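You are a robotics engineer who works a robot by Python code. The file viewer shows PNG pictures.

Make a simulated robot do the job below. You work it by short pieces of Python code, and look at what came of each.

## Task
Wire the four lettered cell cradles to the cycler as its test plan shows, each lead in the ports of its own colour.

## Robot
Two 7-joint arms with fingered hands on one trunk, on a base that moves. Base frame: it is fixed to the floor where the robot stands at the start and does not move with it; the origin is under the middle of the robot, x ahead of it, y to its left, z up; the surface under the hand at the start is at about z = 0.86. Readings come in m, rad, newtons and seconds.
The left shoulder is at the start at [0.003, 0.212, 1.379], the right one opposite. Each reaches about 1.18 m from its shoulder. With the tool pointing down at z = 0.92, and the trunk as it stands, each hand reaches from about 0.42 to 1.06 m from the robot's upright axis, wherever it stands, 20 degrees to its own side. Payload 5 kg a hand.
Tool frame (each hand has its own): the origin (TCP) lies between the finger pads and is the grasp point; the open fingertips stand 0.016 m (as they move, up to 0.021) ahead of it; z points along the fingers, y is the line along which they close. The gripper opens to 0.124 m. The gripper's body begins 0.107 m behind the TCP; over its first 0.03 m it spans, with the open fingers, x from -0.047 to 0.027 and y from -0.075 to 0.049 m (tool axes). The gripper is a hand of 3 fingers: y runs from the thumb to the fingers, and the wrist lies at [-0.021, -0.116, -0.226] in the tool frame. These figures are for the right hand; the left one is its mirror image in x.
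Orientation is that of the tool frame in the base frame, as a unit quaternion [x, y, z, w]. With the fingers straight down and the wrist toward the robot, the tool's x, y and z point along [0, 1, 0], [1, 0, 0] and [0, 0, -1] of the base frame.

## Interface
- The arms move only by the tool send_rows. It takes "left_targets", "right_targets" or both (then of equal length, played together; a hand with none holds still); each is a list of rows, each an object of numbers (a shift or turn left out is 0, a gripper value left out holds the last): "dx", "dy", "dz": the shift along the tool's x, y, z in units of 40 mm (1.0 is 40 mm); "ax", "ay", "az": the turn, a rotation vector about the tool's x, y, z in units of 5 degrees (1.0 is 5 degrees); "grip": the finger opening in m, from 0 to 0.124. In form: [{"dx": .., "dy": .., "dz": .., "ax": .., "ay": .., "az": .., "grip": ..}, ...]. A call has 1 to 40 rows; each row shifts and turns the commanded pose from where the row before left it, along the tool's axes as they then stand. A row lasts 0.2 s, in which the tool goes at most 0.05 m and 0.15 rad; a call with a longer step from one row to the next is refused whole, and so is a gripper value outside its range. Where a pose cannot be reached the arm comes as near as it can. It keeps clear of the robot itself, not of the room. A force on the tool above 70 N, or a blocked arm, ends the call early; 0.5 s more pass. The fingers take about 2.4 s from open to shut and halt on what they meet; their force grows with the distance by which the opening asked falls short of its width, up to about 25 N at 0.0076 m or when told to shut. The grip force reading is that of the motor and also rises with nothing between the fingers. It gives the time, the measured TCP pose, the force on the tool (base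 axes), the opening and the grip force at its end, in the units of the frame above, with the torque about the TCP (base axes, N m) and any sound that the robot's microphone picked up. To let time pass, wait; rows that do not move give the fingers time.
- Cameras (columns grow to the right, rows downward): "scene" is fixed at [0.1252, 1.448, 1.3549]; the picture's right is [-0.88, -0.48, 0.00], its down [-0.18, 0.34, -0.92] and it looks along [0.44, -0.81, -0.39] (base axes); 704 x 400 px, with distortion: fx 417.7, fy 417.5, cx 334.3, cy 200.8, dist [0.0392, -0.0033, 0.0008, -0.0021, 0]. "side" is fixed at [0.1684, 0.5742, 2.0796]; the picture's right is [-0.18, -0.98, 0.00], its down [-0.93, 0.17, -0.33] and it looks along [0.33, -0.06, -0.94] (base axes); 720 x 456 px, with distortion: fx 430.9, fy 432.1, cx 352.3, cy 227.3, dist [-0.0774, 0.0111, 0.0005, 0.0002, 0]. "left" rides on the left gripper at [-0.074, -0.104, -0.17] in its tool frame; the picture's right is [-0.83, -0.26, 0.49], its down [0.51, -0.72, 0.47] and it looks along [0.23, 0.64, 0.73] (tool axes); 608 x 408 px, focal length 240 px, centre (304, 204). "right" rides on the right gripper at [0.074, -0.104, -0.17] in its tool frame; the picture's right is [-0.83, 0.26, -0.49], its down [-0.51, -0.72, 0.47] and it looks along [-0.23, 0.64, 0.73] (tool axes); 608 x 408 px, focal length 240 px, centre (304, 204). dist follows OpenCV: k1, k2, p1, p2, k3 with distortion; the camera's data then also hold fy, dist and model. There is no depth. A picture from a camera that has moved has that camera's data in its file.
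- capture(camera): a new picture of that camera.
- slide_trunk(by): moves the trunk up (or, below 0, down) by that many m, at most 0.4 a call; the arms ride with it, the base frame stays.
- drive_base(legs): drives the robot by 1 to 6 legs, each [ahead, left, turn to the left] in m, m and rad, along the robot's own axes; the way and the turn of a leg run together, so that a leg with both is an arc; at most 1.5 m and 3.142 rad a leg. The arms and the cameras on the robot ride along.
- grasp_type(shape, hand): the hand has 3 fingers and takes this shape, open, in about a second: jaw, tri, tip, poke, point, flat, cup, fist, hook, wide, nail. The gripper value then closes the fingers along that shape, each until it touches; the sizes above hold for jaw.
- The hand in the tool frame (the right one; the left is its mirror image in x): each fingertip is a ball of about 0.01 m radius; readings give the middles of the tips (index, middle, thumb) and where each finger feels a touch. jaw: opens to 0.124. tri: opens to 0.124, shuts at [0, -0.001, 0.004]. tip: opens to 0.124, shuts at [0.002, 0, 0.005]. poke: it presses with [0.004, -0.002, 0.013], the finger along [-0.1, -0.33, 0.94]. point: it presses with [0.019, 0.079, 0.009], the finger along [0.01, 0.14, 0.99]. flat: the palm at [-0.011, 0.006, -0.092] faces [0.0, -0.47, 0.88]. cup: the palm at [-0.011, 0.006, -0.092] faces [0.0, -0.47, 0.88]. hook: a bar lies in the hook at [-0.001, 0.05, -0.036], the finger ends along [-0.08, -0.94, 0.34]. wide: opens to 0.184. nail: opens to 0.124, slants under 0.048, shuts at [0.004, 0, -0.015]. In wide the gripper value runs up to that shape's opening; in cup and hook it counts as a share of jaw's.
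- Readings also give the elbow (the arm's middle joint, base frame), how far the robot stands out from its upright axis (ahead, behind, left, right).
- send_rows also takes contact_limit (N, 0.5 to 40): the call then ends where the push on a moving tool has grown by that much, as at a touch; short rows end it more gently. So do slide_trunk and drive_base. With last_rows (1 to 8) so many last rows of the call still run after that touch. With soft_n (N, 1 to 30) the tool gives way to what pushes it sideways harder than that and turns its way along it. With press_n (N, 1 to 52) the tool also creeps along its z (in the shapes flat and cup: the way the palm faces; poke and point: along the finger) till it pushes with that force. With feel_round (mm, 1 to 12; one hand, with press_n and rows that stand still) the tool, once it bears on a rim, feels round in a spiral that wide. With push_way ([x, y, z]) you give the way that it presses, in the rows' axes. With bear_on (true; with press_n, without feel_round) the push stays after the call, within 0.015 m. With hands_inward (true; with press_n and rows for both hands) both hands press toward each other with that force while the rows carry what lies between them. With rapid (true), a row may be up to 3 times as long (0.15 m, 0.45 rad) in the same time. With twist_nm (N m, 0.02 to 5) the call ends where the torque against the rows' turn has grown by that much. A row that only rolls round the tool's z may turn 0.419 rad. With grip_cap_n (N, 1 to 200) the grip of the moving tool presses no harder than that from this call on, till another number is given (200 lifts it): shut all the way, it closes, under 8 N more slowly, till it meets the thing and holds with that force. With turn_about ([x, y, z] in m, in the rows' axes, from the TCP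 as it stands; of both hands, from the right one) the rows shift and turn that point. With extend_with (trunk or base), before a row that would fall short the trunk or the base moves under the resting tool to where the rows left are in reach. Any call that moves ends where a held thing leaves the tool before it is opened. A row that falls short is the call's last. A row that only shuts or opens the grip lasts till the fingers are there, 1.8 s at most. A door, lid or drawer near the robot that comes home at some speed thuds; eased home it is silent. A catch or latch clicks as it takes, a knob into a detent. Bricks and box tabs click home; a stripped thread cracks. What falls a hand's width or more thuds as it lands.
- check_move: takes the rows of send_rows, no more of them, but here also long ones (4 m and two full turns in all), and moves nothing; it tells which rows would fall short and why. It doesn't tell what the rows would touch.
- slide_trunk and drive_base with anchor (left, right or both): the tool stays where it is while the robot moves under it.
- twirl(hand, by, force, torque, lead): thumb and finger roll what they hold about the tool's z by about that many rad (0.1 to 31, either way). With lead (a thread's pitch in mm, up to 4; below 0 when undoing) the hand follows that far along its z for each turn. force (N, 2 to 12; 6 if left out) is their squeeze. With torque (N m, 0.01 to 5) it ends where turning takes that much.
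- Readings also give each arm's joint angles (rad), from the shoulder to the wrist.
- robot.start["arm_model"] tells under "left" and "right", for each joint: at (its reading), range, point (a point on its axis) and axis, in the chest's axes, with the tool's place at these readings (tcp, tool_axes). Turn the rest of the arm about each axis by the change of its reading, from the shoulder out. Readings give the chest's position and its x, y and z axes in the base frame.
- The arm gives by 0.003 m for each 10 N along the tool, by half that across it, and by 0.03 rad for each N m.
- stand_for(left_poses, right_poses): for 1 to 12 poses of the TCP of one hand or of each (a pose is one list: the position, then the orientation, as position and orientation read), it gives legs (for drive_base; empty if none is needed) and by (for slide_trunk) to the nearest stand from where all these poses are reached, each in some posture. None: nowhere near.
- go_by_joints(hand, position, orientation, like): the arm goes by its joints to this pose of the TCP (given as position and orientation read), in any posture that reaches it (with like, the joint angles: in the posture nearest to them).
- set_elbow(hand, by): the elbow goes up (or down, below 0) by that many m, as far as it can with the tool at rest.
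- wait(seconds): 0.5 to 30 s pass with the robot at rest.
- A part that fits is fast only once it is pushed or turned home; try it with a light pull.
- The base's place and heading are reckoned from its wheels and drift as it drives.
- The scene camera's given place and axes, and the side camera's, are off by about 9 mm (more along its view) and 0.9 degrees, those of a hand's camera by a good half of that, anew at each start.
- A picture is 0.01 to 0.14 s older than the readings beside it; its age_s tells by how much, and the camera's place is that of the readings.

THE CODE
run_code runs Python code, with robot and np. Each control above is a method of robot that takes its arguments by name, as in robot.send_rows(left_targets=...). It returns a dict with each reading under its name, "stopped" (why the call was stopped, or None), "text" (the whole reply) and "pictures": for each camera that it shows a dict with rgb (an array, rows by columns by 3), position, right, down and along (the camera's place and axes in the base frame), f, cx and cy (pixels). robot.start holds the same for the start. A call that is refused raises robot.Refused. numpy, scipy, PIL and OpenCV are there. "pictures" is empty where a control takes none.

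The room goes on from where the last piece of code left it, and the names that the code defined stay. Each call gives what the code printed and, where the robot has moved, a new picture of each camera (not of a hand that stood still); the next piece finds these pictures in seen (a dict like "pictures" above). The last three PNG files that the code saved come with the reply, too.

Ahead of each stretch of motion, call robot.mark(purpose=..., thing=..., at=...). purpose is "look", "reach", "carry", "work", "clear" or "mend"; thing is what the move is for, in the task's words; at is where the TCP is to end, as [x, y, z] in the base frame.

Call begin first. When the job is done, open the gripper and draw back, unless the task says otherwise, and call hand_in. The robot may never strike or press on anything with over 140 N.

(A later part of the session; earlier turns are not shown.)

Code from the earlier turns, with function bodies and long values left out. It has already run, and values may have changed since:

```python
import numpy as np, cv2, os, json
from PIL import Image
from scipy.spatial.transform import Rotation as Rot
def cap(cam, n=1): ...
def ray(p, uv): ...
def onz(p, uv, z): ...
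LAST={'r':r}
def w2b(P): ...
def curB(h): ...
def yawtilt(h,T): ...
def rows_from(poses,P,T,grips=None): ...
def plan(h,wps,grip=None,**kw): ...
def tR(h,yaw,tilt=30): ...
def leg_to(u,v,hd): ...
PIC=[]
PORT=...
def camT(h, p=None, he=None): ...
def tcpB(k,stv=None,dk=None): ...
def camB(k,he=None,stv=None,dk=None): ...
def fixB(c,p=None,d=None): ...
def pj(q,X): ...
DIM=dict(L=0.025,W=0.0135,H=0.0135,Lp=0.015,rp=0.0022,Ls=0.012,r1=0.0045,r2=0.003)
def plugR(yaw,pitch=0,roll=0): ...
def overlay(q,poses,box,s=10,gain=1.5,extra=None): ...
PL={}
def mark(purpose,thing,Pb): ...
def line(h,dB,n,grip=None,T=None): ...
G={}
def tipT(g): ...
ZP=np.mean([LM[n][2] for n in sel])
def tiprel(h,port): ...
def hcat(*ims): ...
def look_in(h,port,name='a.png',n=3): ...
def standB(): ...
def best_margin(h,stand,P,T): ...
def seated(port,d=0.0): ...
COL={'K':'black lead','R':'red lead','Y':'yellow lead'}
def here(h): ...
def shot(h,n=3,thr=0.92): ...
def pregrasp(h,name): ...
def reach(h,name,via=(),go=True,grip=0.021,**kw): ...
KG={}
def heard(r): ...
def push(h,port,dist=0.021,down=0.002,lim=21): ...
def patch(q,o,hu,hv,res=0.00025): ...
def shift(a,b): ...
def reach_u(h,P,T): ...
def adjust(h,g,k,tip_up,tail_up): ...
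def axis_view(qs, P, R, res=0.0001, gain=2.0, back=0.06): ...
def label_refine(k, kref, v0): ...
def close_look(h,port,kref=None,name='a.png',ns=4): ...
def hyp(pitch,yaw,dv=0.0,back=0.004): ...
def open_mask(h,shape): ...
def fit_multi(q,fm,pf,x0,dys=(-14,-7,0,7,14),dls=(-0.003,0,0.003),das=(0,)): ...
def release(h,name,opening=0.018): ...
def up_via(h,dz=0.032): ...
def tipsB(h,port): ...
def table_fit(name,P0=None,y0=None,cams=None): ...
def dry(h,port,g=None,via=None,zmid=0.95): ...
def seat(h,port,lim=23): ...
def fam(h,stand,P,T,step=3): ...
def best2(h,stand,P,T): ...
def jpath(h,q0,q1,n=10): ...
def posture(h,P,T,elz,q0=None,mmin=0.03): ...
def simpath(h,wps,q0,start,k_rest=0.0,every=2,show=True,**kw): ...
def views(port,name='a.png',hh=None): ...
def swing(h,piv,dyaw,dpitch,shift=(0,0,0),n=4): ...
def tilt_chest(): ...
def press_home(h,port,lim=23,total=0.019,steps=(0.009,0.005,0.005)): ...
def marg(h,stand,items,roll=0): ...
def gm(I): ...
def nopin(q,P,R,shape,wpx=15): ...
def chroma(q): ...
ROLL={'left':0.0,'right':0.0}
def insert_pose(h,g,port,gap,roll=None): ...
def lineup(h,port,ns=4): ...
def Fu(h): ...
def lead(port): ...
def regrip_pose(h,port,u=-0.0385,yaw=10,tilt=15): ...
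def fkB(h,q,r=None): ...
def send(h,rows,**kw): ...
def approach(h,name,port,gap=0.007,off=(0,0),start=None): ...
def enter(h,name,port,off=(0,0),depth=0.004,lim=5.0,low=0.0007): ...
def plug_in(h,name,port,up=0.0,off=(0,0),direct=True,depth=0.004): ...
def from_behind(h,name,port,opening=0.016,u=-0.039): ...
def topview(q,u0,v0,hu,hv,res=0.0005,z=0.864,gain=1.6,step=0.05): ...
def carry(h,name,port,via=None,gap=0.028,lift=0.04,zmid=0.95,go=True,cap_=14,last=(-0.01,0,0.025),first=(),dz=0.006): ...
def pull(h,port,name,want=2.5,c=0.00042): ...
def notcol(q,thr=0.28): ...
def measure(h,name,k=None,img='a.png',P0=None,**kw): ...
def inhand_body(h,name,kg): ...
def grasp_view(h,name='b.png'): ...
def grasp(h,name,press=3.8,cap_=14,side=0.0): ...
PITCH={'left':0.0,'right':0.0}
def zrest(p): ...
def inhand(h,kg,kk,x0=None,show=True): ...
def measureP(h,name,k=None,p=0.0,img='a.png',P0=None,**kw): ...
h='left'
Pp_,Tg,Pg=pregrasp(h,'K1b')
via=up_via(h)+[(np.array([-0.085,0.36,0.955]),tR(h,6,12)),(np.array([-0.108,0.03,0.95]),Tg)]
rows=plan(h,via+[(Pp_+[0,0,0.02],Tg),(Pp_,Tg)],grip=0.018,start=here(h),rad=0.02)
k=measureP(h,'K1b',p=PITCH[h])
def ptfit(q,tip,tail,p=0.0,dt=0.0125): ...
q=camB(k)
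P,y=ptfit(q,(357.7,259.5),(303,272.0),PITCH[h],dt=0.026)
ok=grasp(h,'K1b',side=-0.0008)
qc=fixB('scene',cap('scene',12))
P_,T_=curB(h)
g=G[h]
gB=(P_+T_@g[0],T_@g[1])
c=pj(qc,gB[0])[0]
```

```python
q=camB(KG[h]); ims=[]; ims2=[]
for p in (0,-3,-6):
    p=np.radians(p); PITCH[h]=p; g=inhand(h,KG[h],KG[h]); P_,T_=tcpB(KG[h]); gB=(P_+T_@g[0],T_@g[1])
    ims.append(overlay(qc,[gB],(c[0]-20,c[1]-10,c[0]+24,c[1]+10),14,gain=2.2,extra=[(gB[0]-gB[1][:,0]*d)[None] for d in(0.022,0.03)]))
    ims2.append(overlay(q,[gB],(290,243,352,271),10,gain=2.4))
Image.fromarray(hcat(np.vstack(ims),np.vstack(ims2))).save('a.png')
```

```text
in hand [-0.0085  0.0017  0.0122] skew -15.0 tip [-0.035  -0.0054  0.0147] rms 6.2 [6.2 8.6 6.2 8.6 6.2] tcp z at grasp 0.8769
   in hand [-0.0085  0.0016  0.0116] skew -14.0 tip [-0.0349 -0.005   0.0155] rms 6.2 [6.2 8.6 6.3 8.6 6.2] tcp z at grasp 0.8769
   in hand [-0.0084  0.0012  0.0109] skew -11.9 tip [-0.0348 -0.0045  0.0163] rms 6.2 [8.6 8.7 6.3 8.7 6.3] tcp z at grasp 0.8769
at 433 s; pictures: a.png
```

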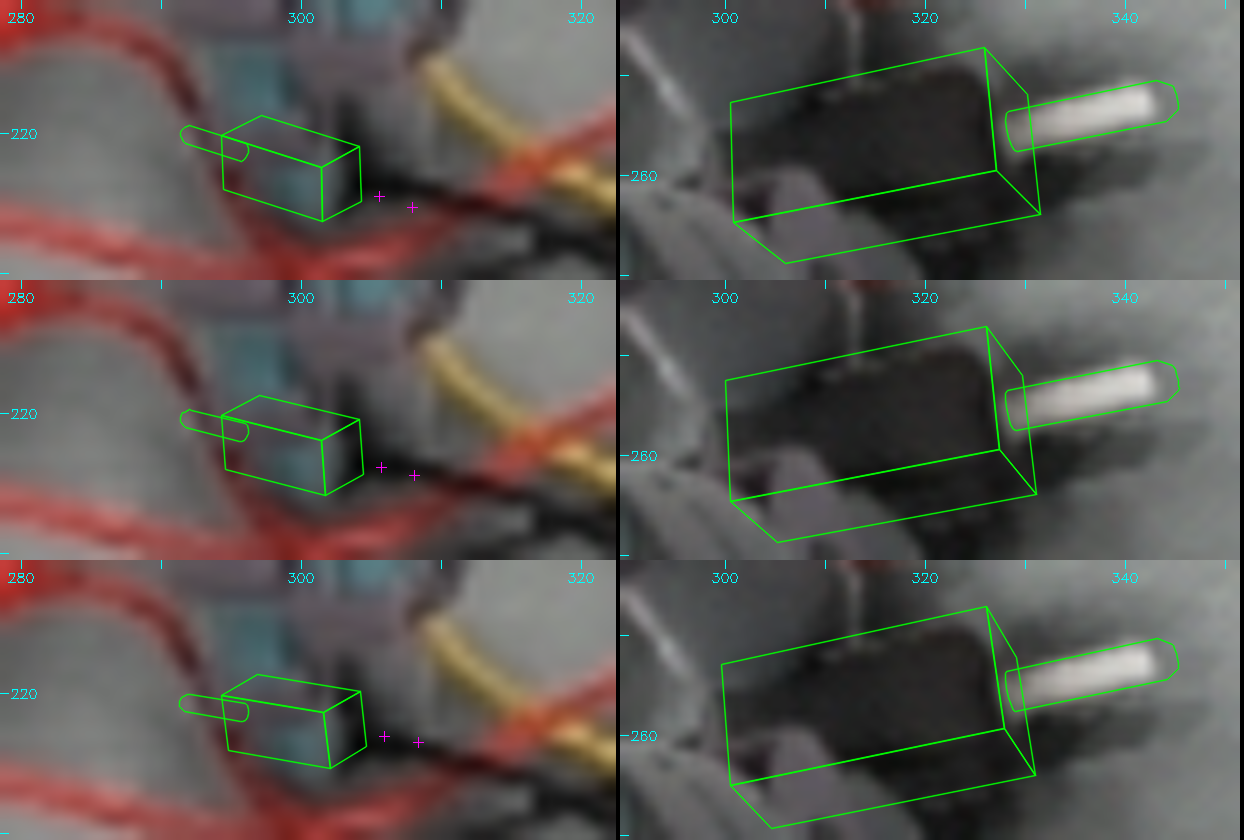

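```python
PITCH[h]=np.radians(-4.5); g=inhand(h,KG[h],KG[h]); G[h]=(g[0]-g[1][:,0]*0.002,g[1]); TILT=15
Pi,Ti=insert_pose(h,G[h],'3-',0.028); print(Pi,np.degrees(yawtilt(h,Ti)))
k=carry(h,'K1b','3-',via=[],lift=0.03,last=(-0.008,0.002,0.006),dz=0.003)
```

```text
in hand [-0.0084  0.0014  0.0112] skew -13.0 tip [-0.0348 -0.0048  0.0159] rms 6.2 [8.5 8.7 6.3 8.7 6.3] tcp z at grasp 0.8769
[-0.06320128 -0.06535555  0.90358821] [ 13.25867897   7.17557264 -12.69561884]
t 434.6 left stopped None | B [-0.0651 -0.0639  0.9039] yaw 13.5 tilt 6.8 roll -12.6 | F [0.5 0.2 0.1] w 0.0053 gf 14.1 | q [1.37, 0.024, -1.543, 0.911, 1.042, -1.744, 2.756] el [-0.39  0.18  1.23]
    left_touch: [[-0.0016, 0.0084, 0.0041], -, [-0.0005, -0.0049, 0.0034]] / left joints allow a turn about the tool's z of: [4.712, -0.524]
   tips [-0.0028, 0.0152, 0.0066] [0.0001, -0.0138, 0.0033] mid [0.0139, -0.0021, -0.0709] | tip z [np.float64(0.8945), np.float64(0.9037)] touch z [np.float64(0.8983), None, np.float64(0.9017)]
   in hand [-0.0068  0.0005  0.0111] skew -9.6 tip [-0.0335 -0.004   0.0157] rms 7.2 [6.1 7.9 6.1 7.9 6.1] tcp z at grasp 0.8769
   tip moved in hand [-0.6  0.3  0.2] tip-port [-28.8   1.4  -0.4] [] chest 0.1147
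at 435 s; pictures: scene, left, side, a.png
```

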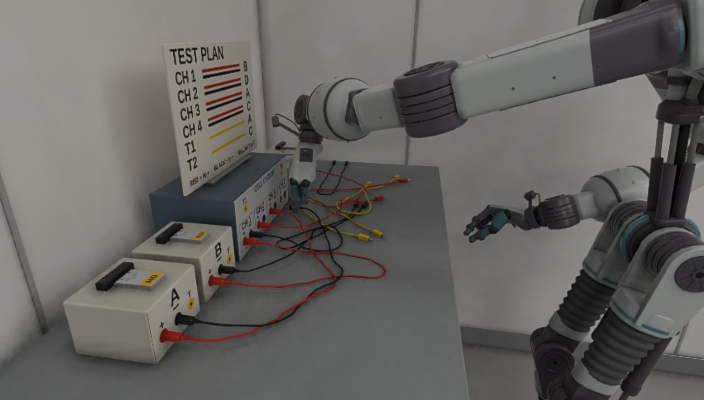

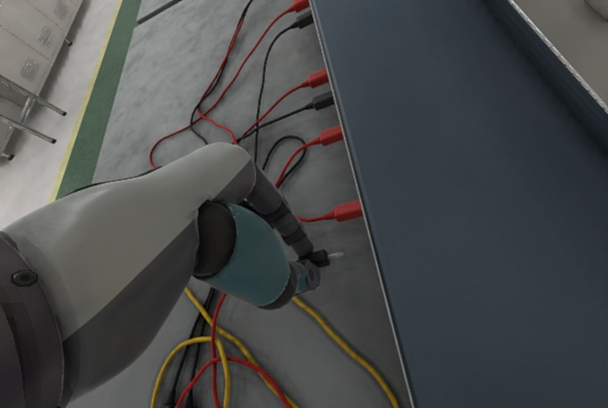

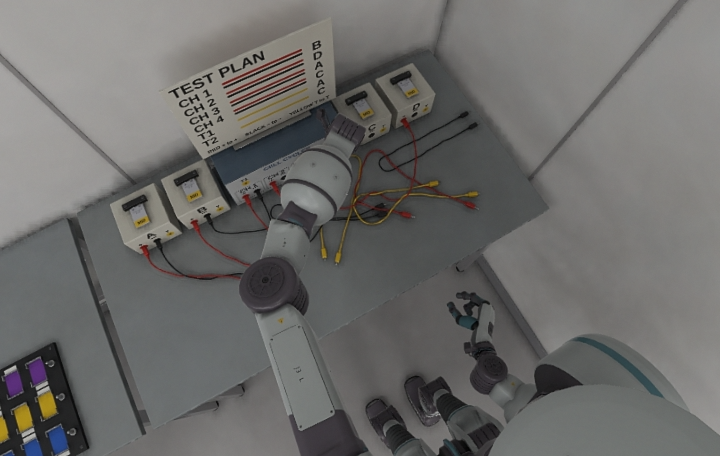

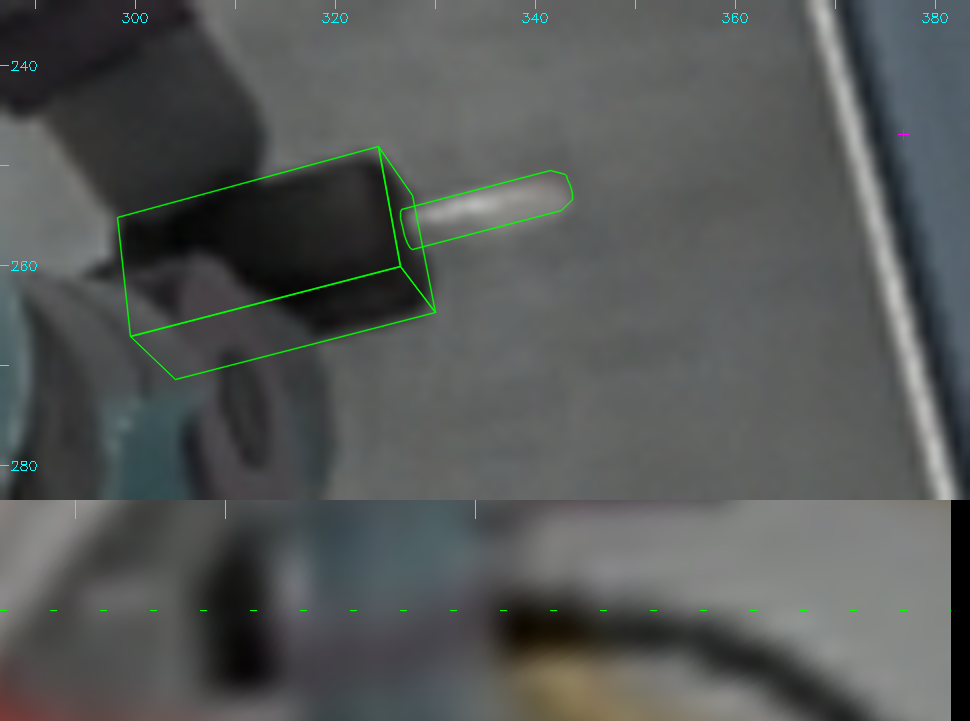

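```python
q=camB(k); print('cam',q['position'].round(3))
Pi,Ti=insert_pose(h,G[h],'3-',-0.018); print(Pi,np.degrees(yawtilt(h,Ti)),'cam at end',(Pi+Ti@camT(h)['position']).round(3))
qc=fixB('scene',cap('scene',16)); P_,T_=curB(h); g=G[h]; gB=(P_+T_@g[0],T_@g[1]); c=pj(qc,gB[0])[0]
ex=[np.array([[u,v,z]]) for u in(0,) for v in(-0.064,) for z in(0.894,0.93,0.96,0.98,1.006)]+[np.array([[-0.046,-0.064,z]]) for z in(0.894,0.93,0.96,0.98,1.006,1.03)]
a=overlay(qc,[],(c[0]-45,c[1]-105,c[0]+45,c[1]+15),7,gain=1.8,extra=ex)
b=np.vstack([overlay(qc,x_,(c[0]-18,c[1]-10,c[0]+22,c[1]+10),20,gain=2.2,extra=[(gB[0]-gB[1][:,0]*d)[None] for d in(0.022,0.03)] if x_ else []) for x_ in([gB],[])])
Image.fromarray(hcat(a,b)).save('a.png')
```

```text
cam [ 0.002 -0.107  1.105]
[-0.01790552 -0.06372487  0.90334585] [  9.7673689    7.95447477 -12.57458063] cam at end [ 0.042 -0.111  1.106]
at 435 s; pictures: a.png
```

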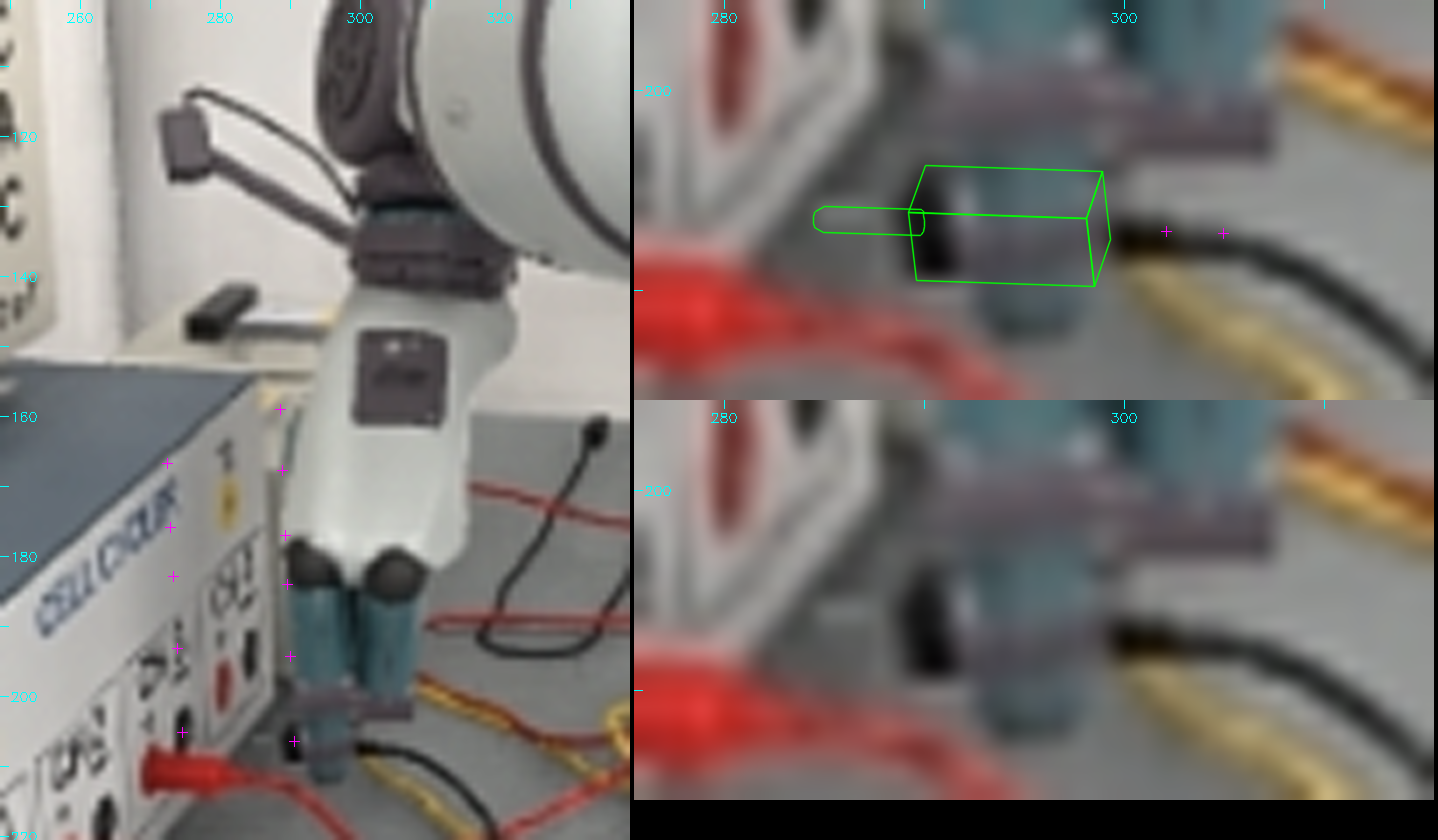

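```python
P_,T_=curB(h); pts=[]
for uv in [(288.6,166),(290,158),(289.3,180),(289.5,175),(290.5,198)]:
    v=ray(qc,[uv])[0]; o=qc['position']; out=[]
    for yy in(-0.065,-0.05,-0.035,0.0,0.02,0.04):
        oT=T_.T@(o-P_); vT=T_.T@v; s=(yy-oT[1])/vT[1]; out.append((oT+s*vT).round(3).tolist())
    print(uv,out)
def clear_u(pt,extra,gap=-0.018):
    Ti=Rot.from_euler('y',-extra,degrees=True).as_matrix()@insert_pose(h,G[h],'3-',gap)[1]; Pi=PORT['3-']+[-gap,0,0]-Ti@tipT(G[h]); return (Pi+Ti@np.array(pt)).round(4),np.degrees(yawtilt(h,Ti)).round(1)
for e in(0,3,6): print(e,[clear_u(pt,e)[0].tolist() for pt in([-0.022,-0.05,-0.075],[-0.031,0.04,-0.08])],clear_u([0,0,0],e)[1])
```

```text
(288.6, 166) [[-0.031, -0.065, -0.079], [-0.031, -0.05, -0.088], [-0.031, -0.035, -0.096], [-0.031, 0.0, -0.116], [-0.031, 0.02, -0.128], [-0.03, 0.04, -0.139]]
(290, 158) [[-0.029, -0.065, -0.104], [-0.029, -0.05, -0.113], [-0.029, -0.035, -0.121], [-0.029, 0.0, -0.14], [-0.029, 0.02, -0.151], [-0.028, 0.04, -0.162]]
(289.3, 180) [[-0.026, -0.065, -0.034], [-0.026, -0.05, -0.043], [-0.026, -0.035, -0.052], [-0.026, 0.0, -0.074], [-0.026, 0.02, -0.086], [-0.026, 0.04, -0.099]]
(289.5, 175) [[-0.027, -0.065, -0.05], [-0.027, -0.05, -0.059], [-0.027, -0.035, -0.068], [-0.027, 0.0, -0.089], [-0.027, 0.02, -0.102], [-0.026, 0.04, -0.114]]
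(290.5, 198) [[-0.019, -0.065, 0.027], [-0.019, -0.05, 0.017], [-0.019, -0.035, 0.007], [-0.019, -0.0, -0.017], [-0.019, 0.02, -0.03], [-0.019, 0.04, -0.044]]
0 [[-0.001, -0.0933, 0.9897], [-0.008, -0.004, 0.9761]] [  9.8   8.  -12.6]
3 [[-0.006, -0.0933, 0.9885], [-0.0123, -0.004, 0.9746]] [  9.1  11.1 -13.1]
6 [[-0.0109, -0.0933, 0.9872], [-0.0165, -0.004, 0.9729]] [  8.4  14.2 -13.5]
at 435 s; pictures: none, as the robot has not moved
```

```python
name,port='K1b','3-'
def lean(h,deg,dB,n):
    # tilt the hand about the pinch axis; the plug, held by the hole, keeps its pose
    P_,T_=curB(h); c=np.array([-0.001 if h=='left' else 0.001,0,0.0045]); dR=Rot.from_euler('y',-deg if h=='left' else deg,degrees=True).as_matrix()
    ps=[]
    for i in range(1,n+1):
        Ri=Rot.from_rotvec(Rot.from_matrix(dR).as_rotvec()*i/n).as_matrix(); ps.append((P_+T_@c-T_@Ri@c+np.array(dB)*i/n,T_@Ri))
    g=G[h]; G[h]=(c+dR.T@(g[0]-c),dR.T@g[1]); return rows_from(ps,P_,T_,[None]*n)
G[h]=adjust(h,G[h],k,0.0008,0.0008)
ok=enter(h,name,port,depth=0.004,low=0.0004); print(ok)
if ok:
    r=send(h,lean(h,7,[0.004,lead(port)*0.2,-0.0003],4),contact_limit=12); print('   tip',tiprel(h,port),'chest %.4f'%tilt_chest())
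views(port,hh=h)
```

```text
t 435.6 left stopped None | B [-0.0405 -0.0654  0.9017] yaw 9.7 tilt 7.7 roll -12.5 | F [-0.9  0.3  0. ] w 0.0053 gf 13.4 | q [1.377, -0.009, -1.552, 0.826, 1.012, -1.691, 2.658] el [-0.39  0.16  1.23]
    left_touch: [[-0.0023, 0.0078, 0.0044], -, [-0.001, -0.0051, 0.0045]] / left joints allow a turn about the tool's z of: [4.189, -0.524]
   tip [-4.5 -1.9 -1. ] chest 0.1147
t 436.9 left stopped None | B [-0.0325 -0.063   0.9021] yaw 9.7 tilt 7.9 roll -12.5 | F [-3.9  0.5  2. ] w 0.0052 gf 14.4 | q [1.381, -0.03, -1.55, 0.773, 1.009, -1.677, 2.63] el [-0.39  0.15  1.24]
    left_touch: [[-0.0018, 0.0083, 0.0044], -, [-0.0011, -0.0051, 0.0036]] / left joints allow a turn about the tool's z of: [4.014, -0.349]
   tip [ 3.5  0.5 -0.4]
True
t 438.2 left stopped None | B [-0.0295 -0.0633  0.9012] yaw 10.0 tilt 14.7 roll -12.4 | F [-5.4 -1.4  2.9] w 0.0055 gf 14.5 | q [1.379, 0.0, -1.595, 0.864, 0.963, -1.646, 2.766] el [-0.39  0.17  1.24]
    left_touch: [[-0.0015, 0.0089, 0.0047], -, [-0.0004, -0.0048, 0.0034]] / left joints allow a turn about the tool's z of: [4.538, -0.524]
   tip [ 6.9  0.5 -1.4] chest 0.1111
at 438 s; pictures: scene, left, side, a.png
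```

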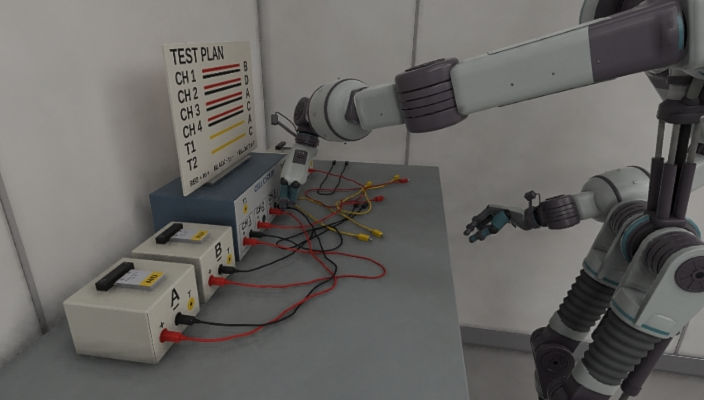

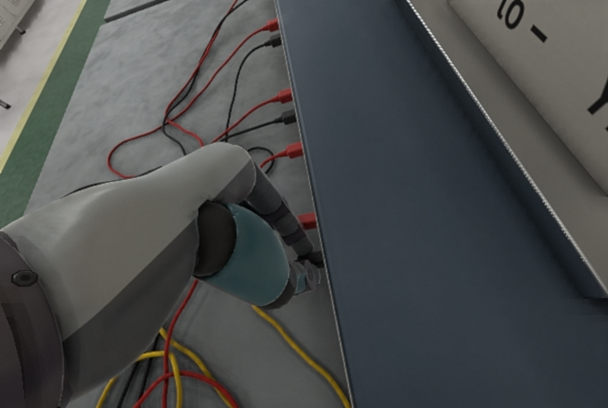

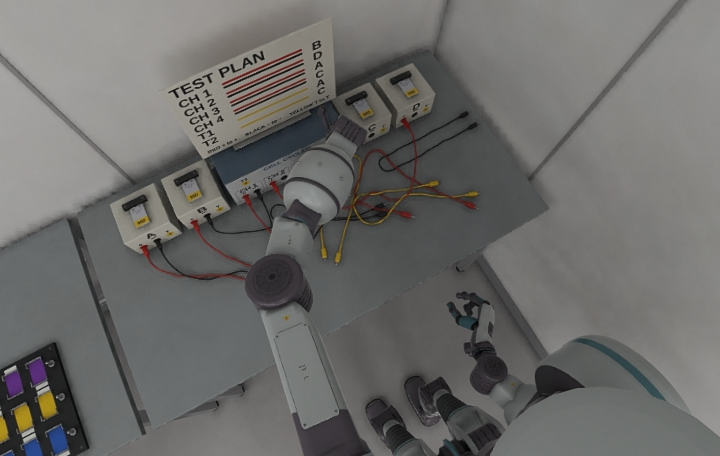

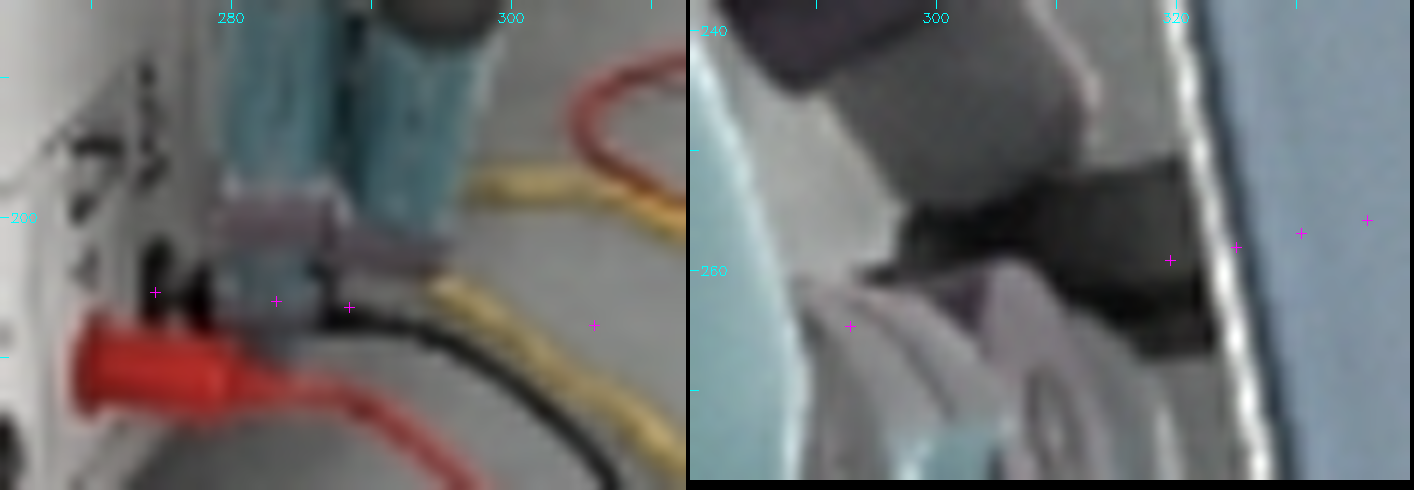

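```python
print(lead(port))
r=send(h,line(h,[0.0015,-0.0012,0.0007],1)+line(h,[0.0150,lead(port)*0.5,-0.0003],8),contact_limit=26+min(Fu(h),0),grip_cap_n=22); print('   tip',tiprel(h,port),'fingers',tipsB(h,port).tolist(),'chest %.4f'%tilt_chest()); ok='snap' in heard(r)
if ok: ok=pull(h,port,name)
print(ok)
if not ok: views(port,hh=h)
```

```text
0.0002234963448743501
t 440.6 left stopped None | B [-0.0174 -0.0637  0.9023] yaw 10.2 tilt 14.4 roll -12.5 | F [-16.5   1.8   2.1] w 0.0055 gf 22.3 | q [1.381, -0.037, -1.587, 0.78, 0.963, -1.628, 2.721] el [-0.39  0.15  1.24]
    left_touch: [[-0.0028, 0.0098, 0.0052], -, [0.0034, -0.0025, 0.0028]] / left joints allow a turn about the tool's z of: [4.189, -0.524] / heard: snap
   tip [19.   0.1 -0.4] fingers [[-14.6, 15.8, 0.5], [-19.5, -10.6, 7.7]] chest 0.1100
t 441.4 left stopped None | B [-0.0179 -0.065   0.9036] yaw 9.8 tilt 15.0 roll -12.5 | F [-0.7 -0.7  3.1] w 0.0055 gf 22.3 | q [1.379, -0.023, -1.587, 0.815, 0.953, -1.634, 2.74] el [-0.39  0.16  1.24]
    left_touch: [[-0.0037, 0.0088, 0.0054], -, [0.0017, -0.0026, 0.003]] / left joints allow a turn about the tool's z of: [4.363, -0.698]
   pull -0.7 N
t 442.3 left stopped None | B [-0.0212 -0.065   0.9038] yaw 9.8 tilt 15.0 roll -12.5 | F [2.8 0.3 1.3] w 0.0055 gf 21.6 | q [1.379, -0.019, -1.587, 0.824, 0.951, -1.635, 2.744] el [-0.39  0.16  1.24]
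    left_touch: [[-0.0051, 0.0089, 0.0054], -, [0.0006, -0.0033, 0.0035]] / left joints allow a turn about the tool's z of: [4.363, -0.698]
   pull 2.8 N
True
at 442 s; pictures: scene, left, side
```

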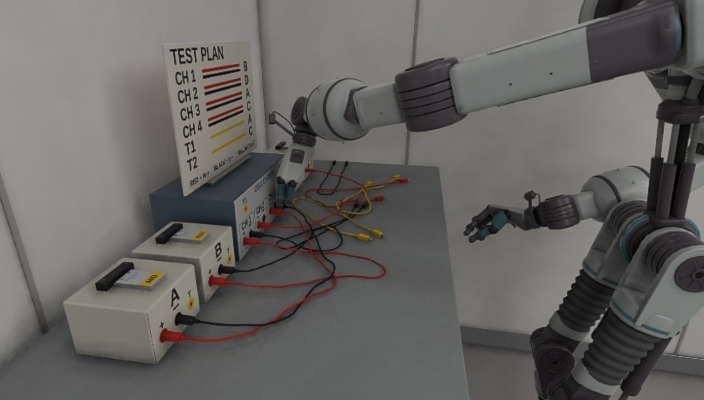

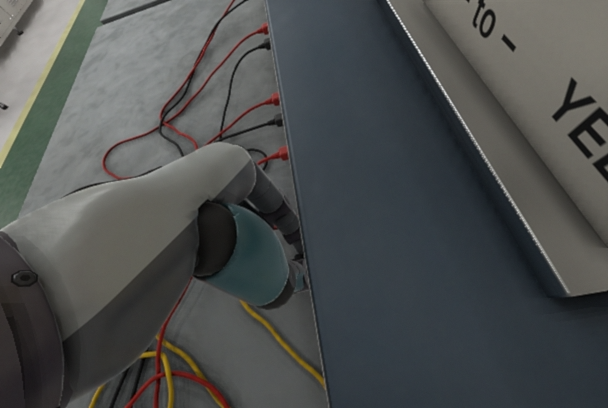

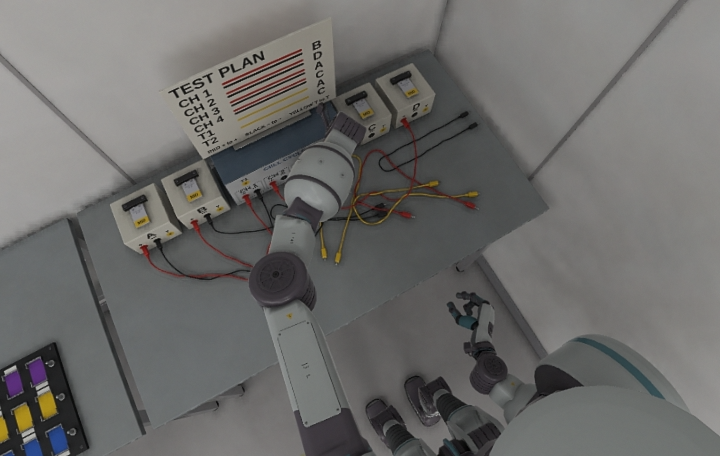

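```python
PITCH['left']=0.0
qs=fixB('side',cap('side',24)); qc=fixB('scene',cap('scene',24))
Image.fromarray(topview(qs,-0.2,-0.36,0.2,0.29,0.0004,ZP,1.9,0.05)).save('a.png')
Image.fromarray(overlay(qc,[],(300,150,420,250),12,gain=2.0)).save('b.png')
kk=[p for p in PIC if p['h']=='left' and abs(tcpB(p)[0][0]+0.219)<0.003][-1]
Image.fromarray(overlay(camB(kk),[],(230,0,420,170),7,gain=1.8)).save('c.png')
```

```text
at 442 s; pictures: a.png, b.png, c.png
```

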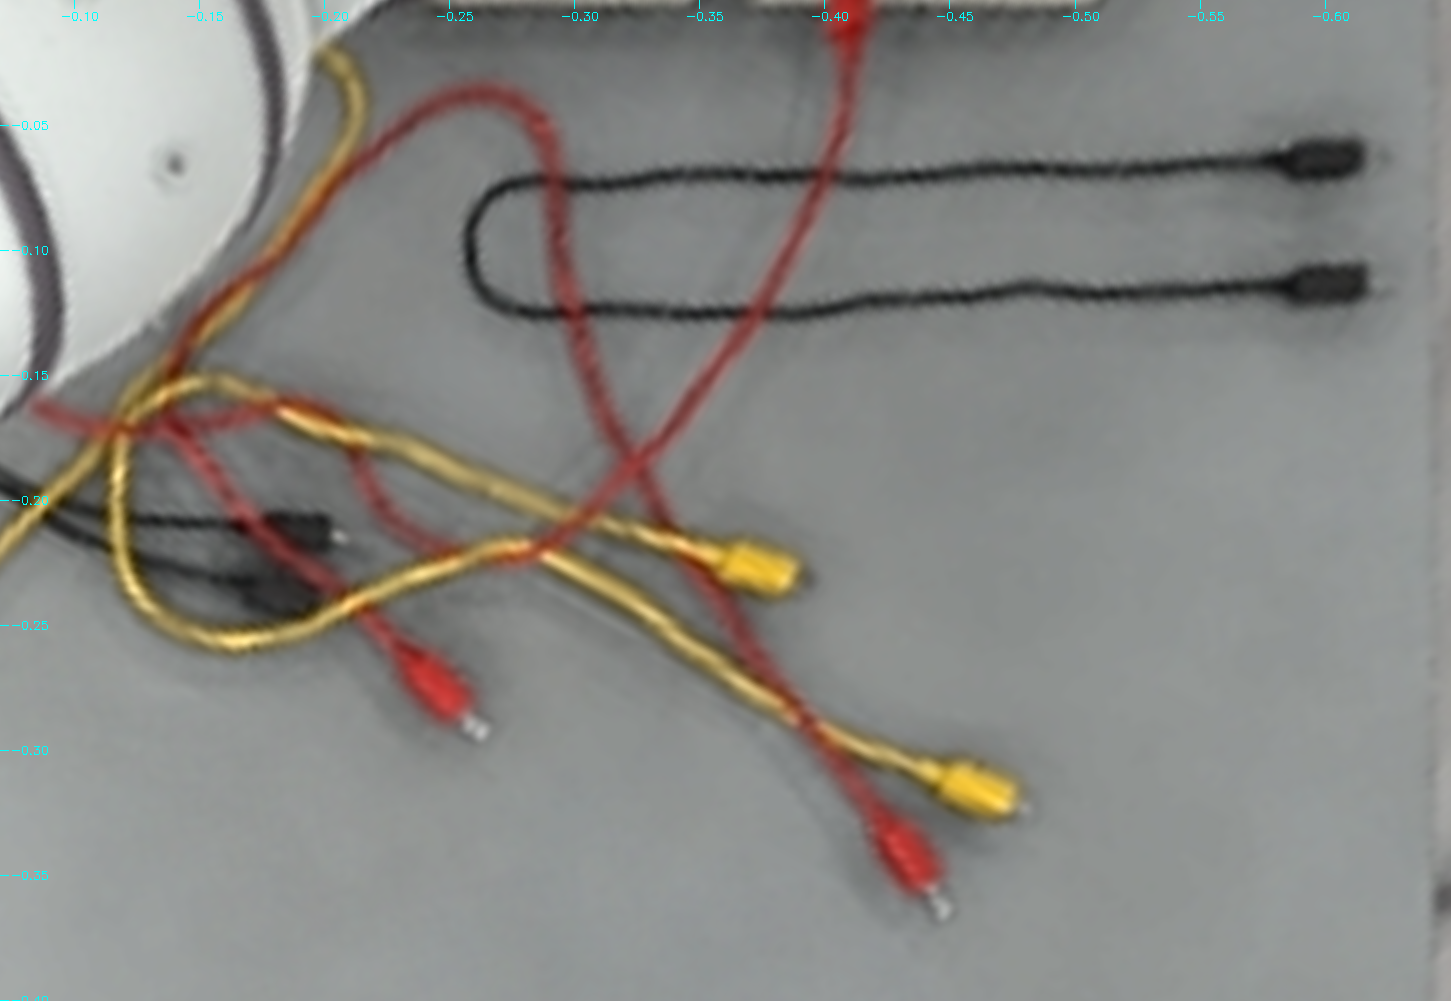

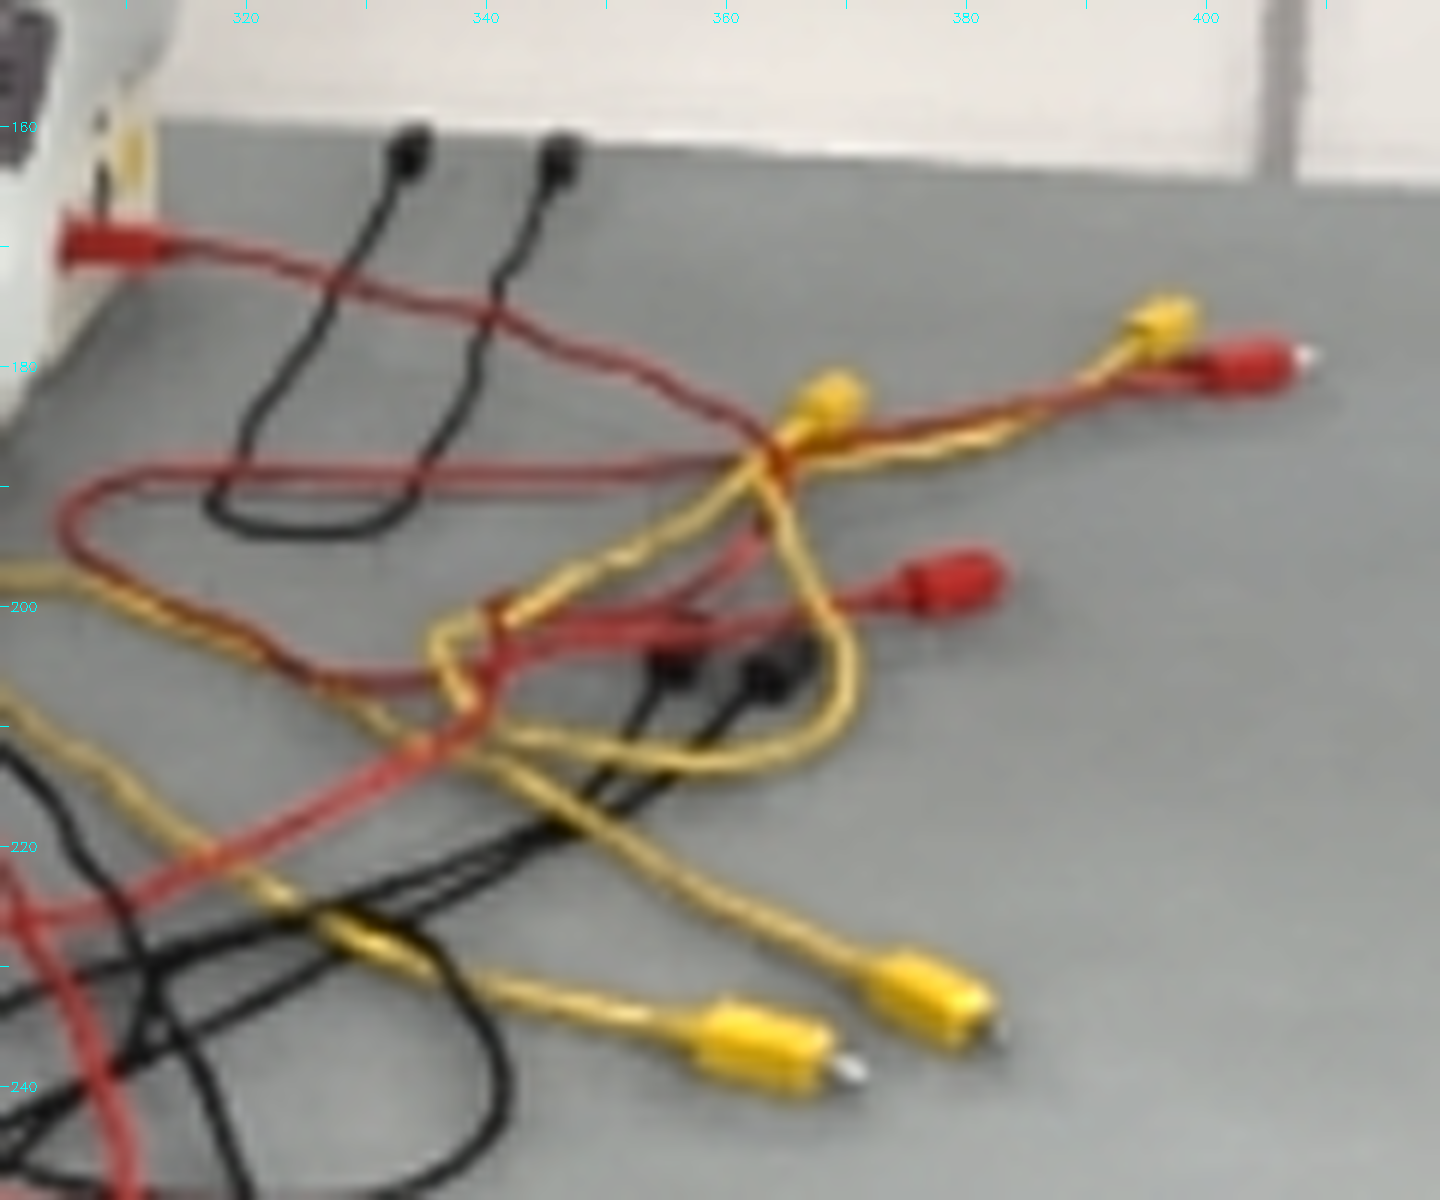

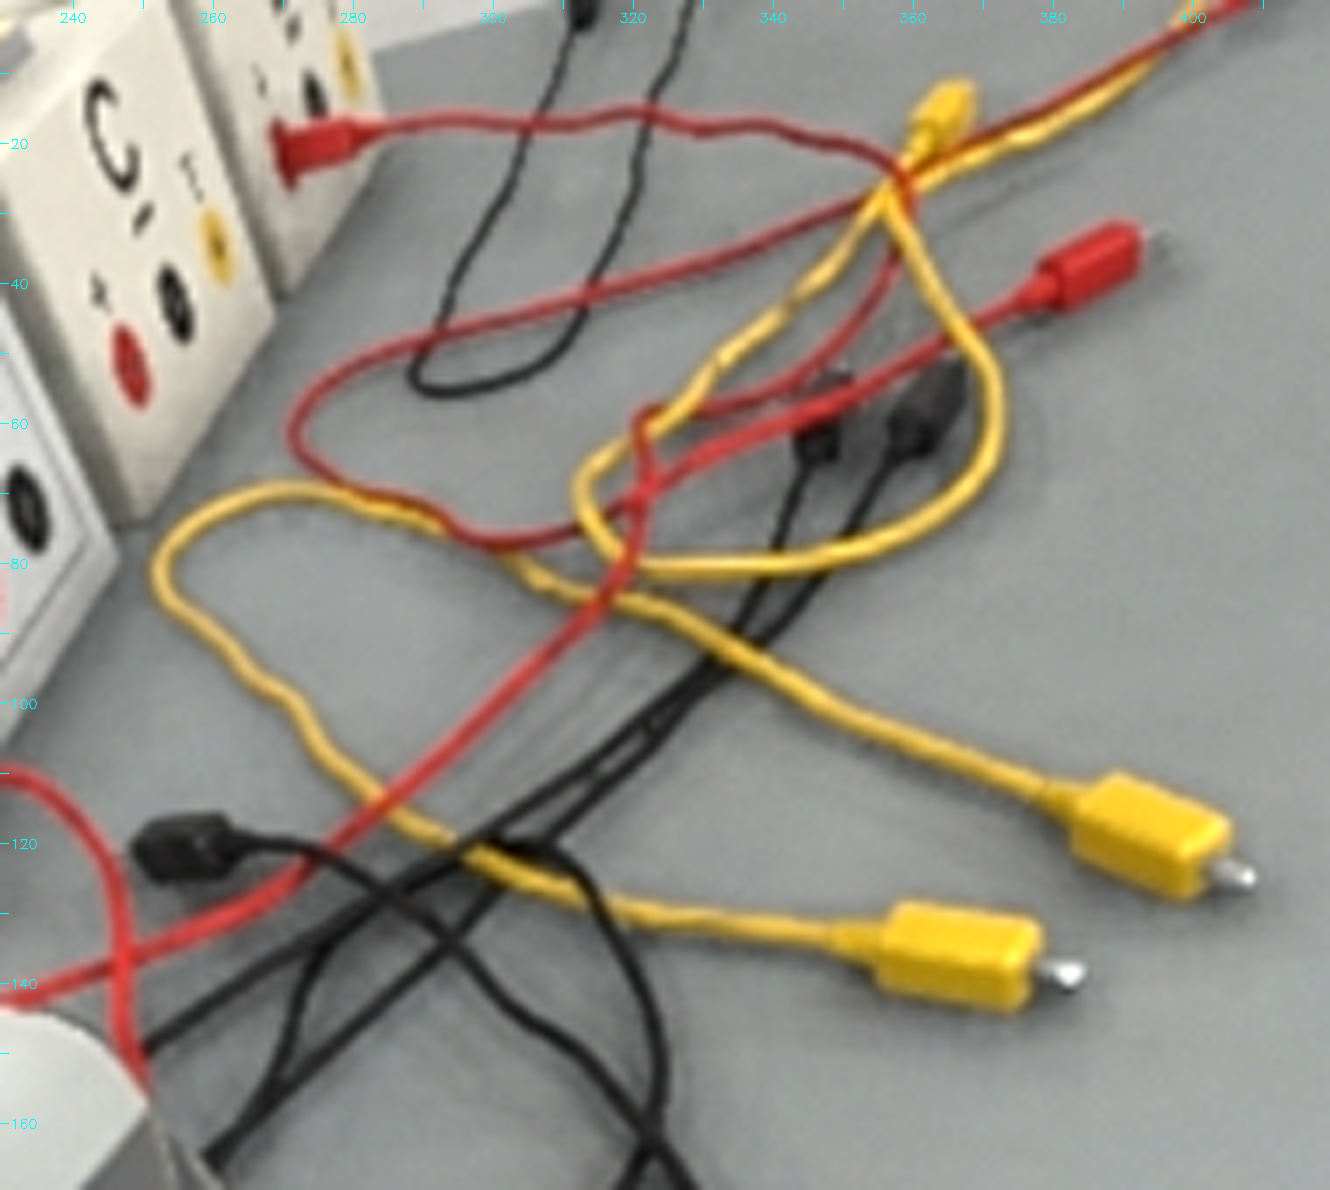

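```python
for n,P0,y0 in [('R4b',(-0.275,-0.245),-130),('R4a',(-0.343,-0.433),-150),('Y2a',(-0.227,-0.373),-100),('Y2b',(-0.315,-0.46),-108),('K4a',(-0.064,-0.598),-88),('K4b',(-0.114,-0.6),-89),('K3a',(-0.211,-0.19),-95),('K3b',(-0.24,-0.182),-108)]:
    table_fit(n,P0=np.r_[P0,ZP],y0=np.radians(y0),cams=[qs])
r=LAST['r']; print(r['stands out'],standB(),w2b(r['right_elbow']),curB('right')[0],r['right_joint angles'],r['trunk travel left (down, up)'])
```

```text
R4b [-0.2748 -0.2449  0.8655] -136.3 rms 4.9
R4a [-0.3426 -0.4329  0.8655] -144.9 rms 5.0
Y2a [-0.2269 -0.3719  0.8655] -106.9 rms 10.1
Y2b [-0.3153 -0.4593  0.8655] -112.2 rms 7.2
K4a [-0.0639 -0.5981  0.8655] -87.5 rms 5.3
K4b [-0.1142 -0.5991  0.8655] -89.4 rms 5.7
K3a [-0.2128 -0.1874  0.8655] -95.4 rms 7.4
K3b [-0.2388 -0.1855  0.8655] -103.0 rms 10.8
[0.88, 0.412, 0.279, 0.372] (np.float64(-0.8432929906267946), np.float64(-0.008158333846778052), np.float64(0.0048333798049598475)) [-1.17334786 -0.31206905  1.04171224] [-0.56003215 -0.26675914  0.75911224] [-0.728, 0.199, -0.183, 2.15, -1.121, -0.777, 2.525] [-0.564, -0.001]
at 442 s; pictures: none, as the robot has not moved
```

```python
h='left'
Gstd=(np.array([-0.0051,-0.0027,0.0133]),None); Tq=tR(h,10,15); Gstd=(Gstd[0],Tq.T@plugR(0)); G[h]=Gstd
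for n,P0,y0 in [('Y1a',(-0.262,0.024),160),('Y1b',(-0.292,-0.002),138)]:
    table_fit(n,P0=np.r_[P0,ZP],y0=np.radians(y0),cams=[qs])
for st in [(-0.844,-0.008,0.005),(-0.86,-0.26,-0.12),(-0.86,-0.26,-0.2),(-0.86,-0.26,0.0),(-0.83,-0.26,-0.15),(-0.89,-0.26,-0.15),(-0.86,-0.2,-0.2)]:
    marg(h,st,['R4b','R4a','K3a','K3b','K4a','K4b','Y2a','Y2b','Y1a','Y1b','2-','T1','AT'],0)
    marg(h,st,['4+','4-','C+','C-','CT','T2'],-12)
    marg(h,st,['C+','CT','D-','T2'],-22)
```

```text
Y1a [-0.2607  0.0276  0.8655] 160.3 rms 7.6
Y1b [-0.2917 -0.0024  0.8655] 137.7 rms 7.4
left [-0.84 -0.01  0.  ] 0 R4b:0.70/1.7 R4a:0.34/1.4 K3a:0.71/1.7 K3b:0.75/1.8 K4a:X K4b:X Y2a:0.37/1.4 Y2b:0.23/1.4 Y1a:0.87/1.4 Y1b:0.75/1.4 2-:0.05/0.8 T1:0.06/1.1 AT:0.39/1.1
left [-0.84 -0.01  0.  ] -12 4+:0.18/0.6 4-:X C+:X C-:X CT:X T2:X
left [-0.84 -0.01  0.  ] -22 C+:X CT:X D-:X T2:X
left [-0.86 -0.26 -0.12] 0 R4b:0.61/1.9 R4a:0.63/1.9 K3a:0.57/1.9 K3b:0.53/2.0 K4a:0.35/0.9 K4b:0.42/1.1 Y2a:0.68/1.8 Y2b:0.61/1.9 Y1a:0.73/1.4 Y1b:0.66/1.4 2-:0.26/1.2 T1:0.35/1.3 AT:0.71/0.9
left [-0.86 -0.26 -0.12] -12 4+:0.23/1.2 4-:0.20/1.1 C+:0.17/1.0 C-:0.15/0.9 CT:0.14/0.8 T2:0.09/1.2
left [-0.86 -0.26 -0.12] -22 C+:0.22/1.1 CT:0.19/1.0 D-:0.21/0.6 T2:0.07/1.3
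left [-0.86 -0.26 -0.2 ] 0 R4b:0.57/1.9 R4a:0.59/1.9 K3a:0.53/2.0 K3b:0.49/2.0 K4a:0.46/1.0 K4b:0.51/1.2 Y2a:0.64/1.9 Y2b:0.57/1.9 Y1a:0.74/1.4 Y1b:0.69/1.5 2-:0.25/1.3 T1:0.34/1.3 AT:0.68/1.0
left [-0.86 -0.26 -0.2 ] -12 4+:0.17/1.2 4-:0.15/1.2 C+:0.11/1.1 C-:0.09/1.0 CT:0.08/0.9 T2:0.09/1.3
left [-0.86 -0.26 -0.2 ] -22 C+:0.20/1.2 CT:0.16/1.0 D-:0.17/0.7 T2:0.10/1.3
left [-0.86 -0.26  0.  ] 0 R4b:0.68/1.8 R4a:0.69/1.8 K3a:0.63/1.9 K3b:0.59/1.9 K4a:0.20/0.8 K4b:0.28/1.0 Y2a:0.75/1.8 Y2b:0.67/1.8 Y1a:0.70/1.3 Y1b:0.64/1.4 2-:0.30/1.1 T1:0.38/1.2 AT:0.70/0.7
left [-0.86 -0.26  0.  ] -12 4+:0.27/1.0 4-:0.23/1.0 C+:0.22/0.9 C-:0.20/0.8 CT:0.20/0.7 T2:0.08/1.1
left [-0.86 -0.26  0.  ] -22 C+:0.25/1.0 CT:0.24/0.8 D-:X T2:0.07/1.2
left [-0.83 -0.26 -0.15] 0 R4b:0.52/2.0 R4a:0.55/2.0 K3a:0.48/2.0 K3b:0.44/2.1 K4a:0.43/1.1 K4b:0.47/1.3 Y2a:0.60/1.9 Y2b:0.54/2.0 Y1a:0.76/1.5 Y1b:0.71/1.6 2-:0.22/1.3 T1:0.27/1.4 AT:0.66/1.1
left [-0.83 -0.26 -0.15] -12 4+:0.14/1.3 4-:0.12/1.3 C+:0.08/1.2 C-:0.06/1.1 CT:0.05/1.0 T2:0.06/1.4
left [-0.83 -0.26 -0.15] -22 C+:0.08/1.2 CT:0.14/1.1 D-:0.14/0.8 T2:0.07/1.4
left [-0.89 -0.26 -0.15] 0 R4b:0.67/1.8 R4a:0.69/1.8 K3a:0.62/1.9 K3b:0.58/1.9 K4a:0.35/0.8 K4b:0.42/1.1 Y2a:0.74/1.8 Y2b:0.66/1.9 Y1a:0.71/1.3 Y1b:0.63/1.4 2-:0.30/1.1 T1:0.39/1.2 AT:0.70/0.7
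left [-0.89 -0.26 -0.15] -12 4+:0.27/1.1 4-:0.24/1.0 C+:0.21/0.9 C-:0.19/0.8 CT:0.19/0.7 T2:0.12/1.1
left [-0.89 -0.26 -0.15] -22 C+:0.26/1.0 CT:0.23/0.8 D-:0.23/0.3 T2:0.10/1.2
left [-0.86 -0.2  -0.2 ] 0 R4b:0.59/1.9 R4a:0.67/1.8 K3a:0.55/2.0 K3b:0.51/2.0 K4a:0.30/0.8 K4b:0.37/1.0 Y2a:0.71/1.8 Y2b:0.67/1.8 Y1a:0.77/1.5 Y1b:0.70/1.5 2-:0.20/1.2 T1:0.24/1.3 AT:0.60/1.1
left [-0.86 -0.2  -0.2 ] -12 4+:0.14/1.2 4-:0.12/1.1 C+:0.09/1.0 C-:0.07/0.9 CT:0.13/0.8 T2:0.06/1.2
left [-0.86 -0.2  -0.2 ] -22 C+:0.18/1.1 CT:0.17/0.9 D-:0.20/0.4 T2:0.07/1.3
at 442 s; pictures: none, as the robot has not moved
```

```python
SR=(-0.872,-0.26,-0.11); SM=standB(); ROLL[h]=np.radians(-14)
def restand(P,T,a,b):
    Ra=Rot.from_euler('z',a[2]).as_matrix(); Rb=Rot.from_euler('z',b[2]).as_matrix()
    return np.r_[b[:2],0]+Rb@Ra.T@(P-np.r_[a[:2],0]),Rb@Ra.T@T
Pp_,Tg,Pg=pregrasp(h,'R4b'); Pm,Tm=restand(Pp_+[0,0,0.05],Tg,SR,SM); print(Pp_,Pm,np.degrees(yawtilt(h,Tm)))
Pc_,Tc_=curB(h); wps=up_via(h)+[(np.array([-0.09,-0.05,0.96]),tR(h,-5,15)),(Pm,Tm)]
o=simpath(h,wps,LAST['r']['left_joint angles'],(Pc_,Tc_),every=2,rad=0.025)
print(robot.check_move(left_targets=plan(h,wps,rad=0.025))['text']); print(leg_to(*SR))
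print(restand(*curB('right'),SM,SR)[0], restand(w2b(LAST['r']['right_elbow']),np.eye(3),SM,SR)[0])
```

```text
[-0.26433273 -0.23277461  0.91185103] [-0.2427474   0.08851497  0.96185103] [-1.20695274e+02  1.50000000e+01 -7.95138670e-16]
    [ 1.39  0.01 -1.58  0.9   0.96 -1.67  2.78] [-0.38  0.18  1.24] 0.22
    [ 1.43  0.06 -1.61  1.07  0.95 -1.76  2.79] [-0.38  0.2   1.25] 0.22
    [ 1.47  0.13 -1.7   1.3   0.9  -1.83  2.73] [-0.37  0.23  1.27] 0.17
    [ 1.5   0.24 -1.75  1.5   0.83 -1.74  2.61] [-0.38  0.29  1.28] 0.27
    [ 1.53  0.36 -1.81  1.67  0.76 -1.61  2.47] [-0.39  0.34  1.3 ] 0.40
    [ 1.56  0.47 -1.86  1.8   0.69 -1.45  2.32] [-0.4   0.39  1.31] 0.56
    [ 1.59  0.57 -1.9   1.9   0.63 -1.27  2.15] [-0.42  0.44  1.33] 0.62
    [ 1.62  0.67 -1.95  1.96  0.6  -1.06  1.95] [-0.45  0.48  1.34] 0.56
    [ 1.66  0.76 -2.01  1.98  0.63 -0.83  1.72] [-0.47  0.51  1.35] 0.53
    [ 1.74  0.81 -2.1   1.98  0.73 -0.61  1.46] [-0.49  0.53  1.38] 0.46
    [ 1.82  0.81 -2.22  1.96  0.87 -0.44  1.24] [-0.49  0.53  1.41] 0.35
    [ 1.88  0.79 -2.3   1.95  0.96 -0.34  1.12] [-0.49  0.53  1.43] 0.27
every row is in reach
left fingertips at the last pose, as now bent (base frame): [[0.531, 0.665, 0.957], [0.521, 0.705, 1.026], [0.508, 0.678, 0.957]]
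[-0.015439246049017858, -0.2531414533851062, -0.11483337980495983]
[-0.62023553 -0.54935399  0.75911224] [-1.23470353 -0.52409106  1.04171224]
at 442 s; pictures: scene, side
```

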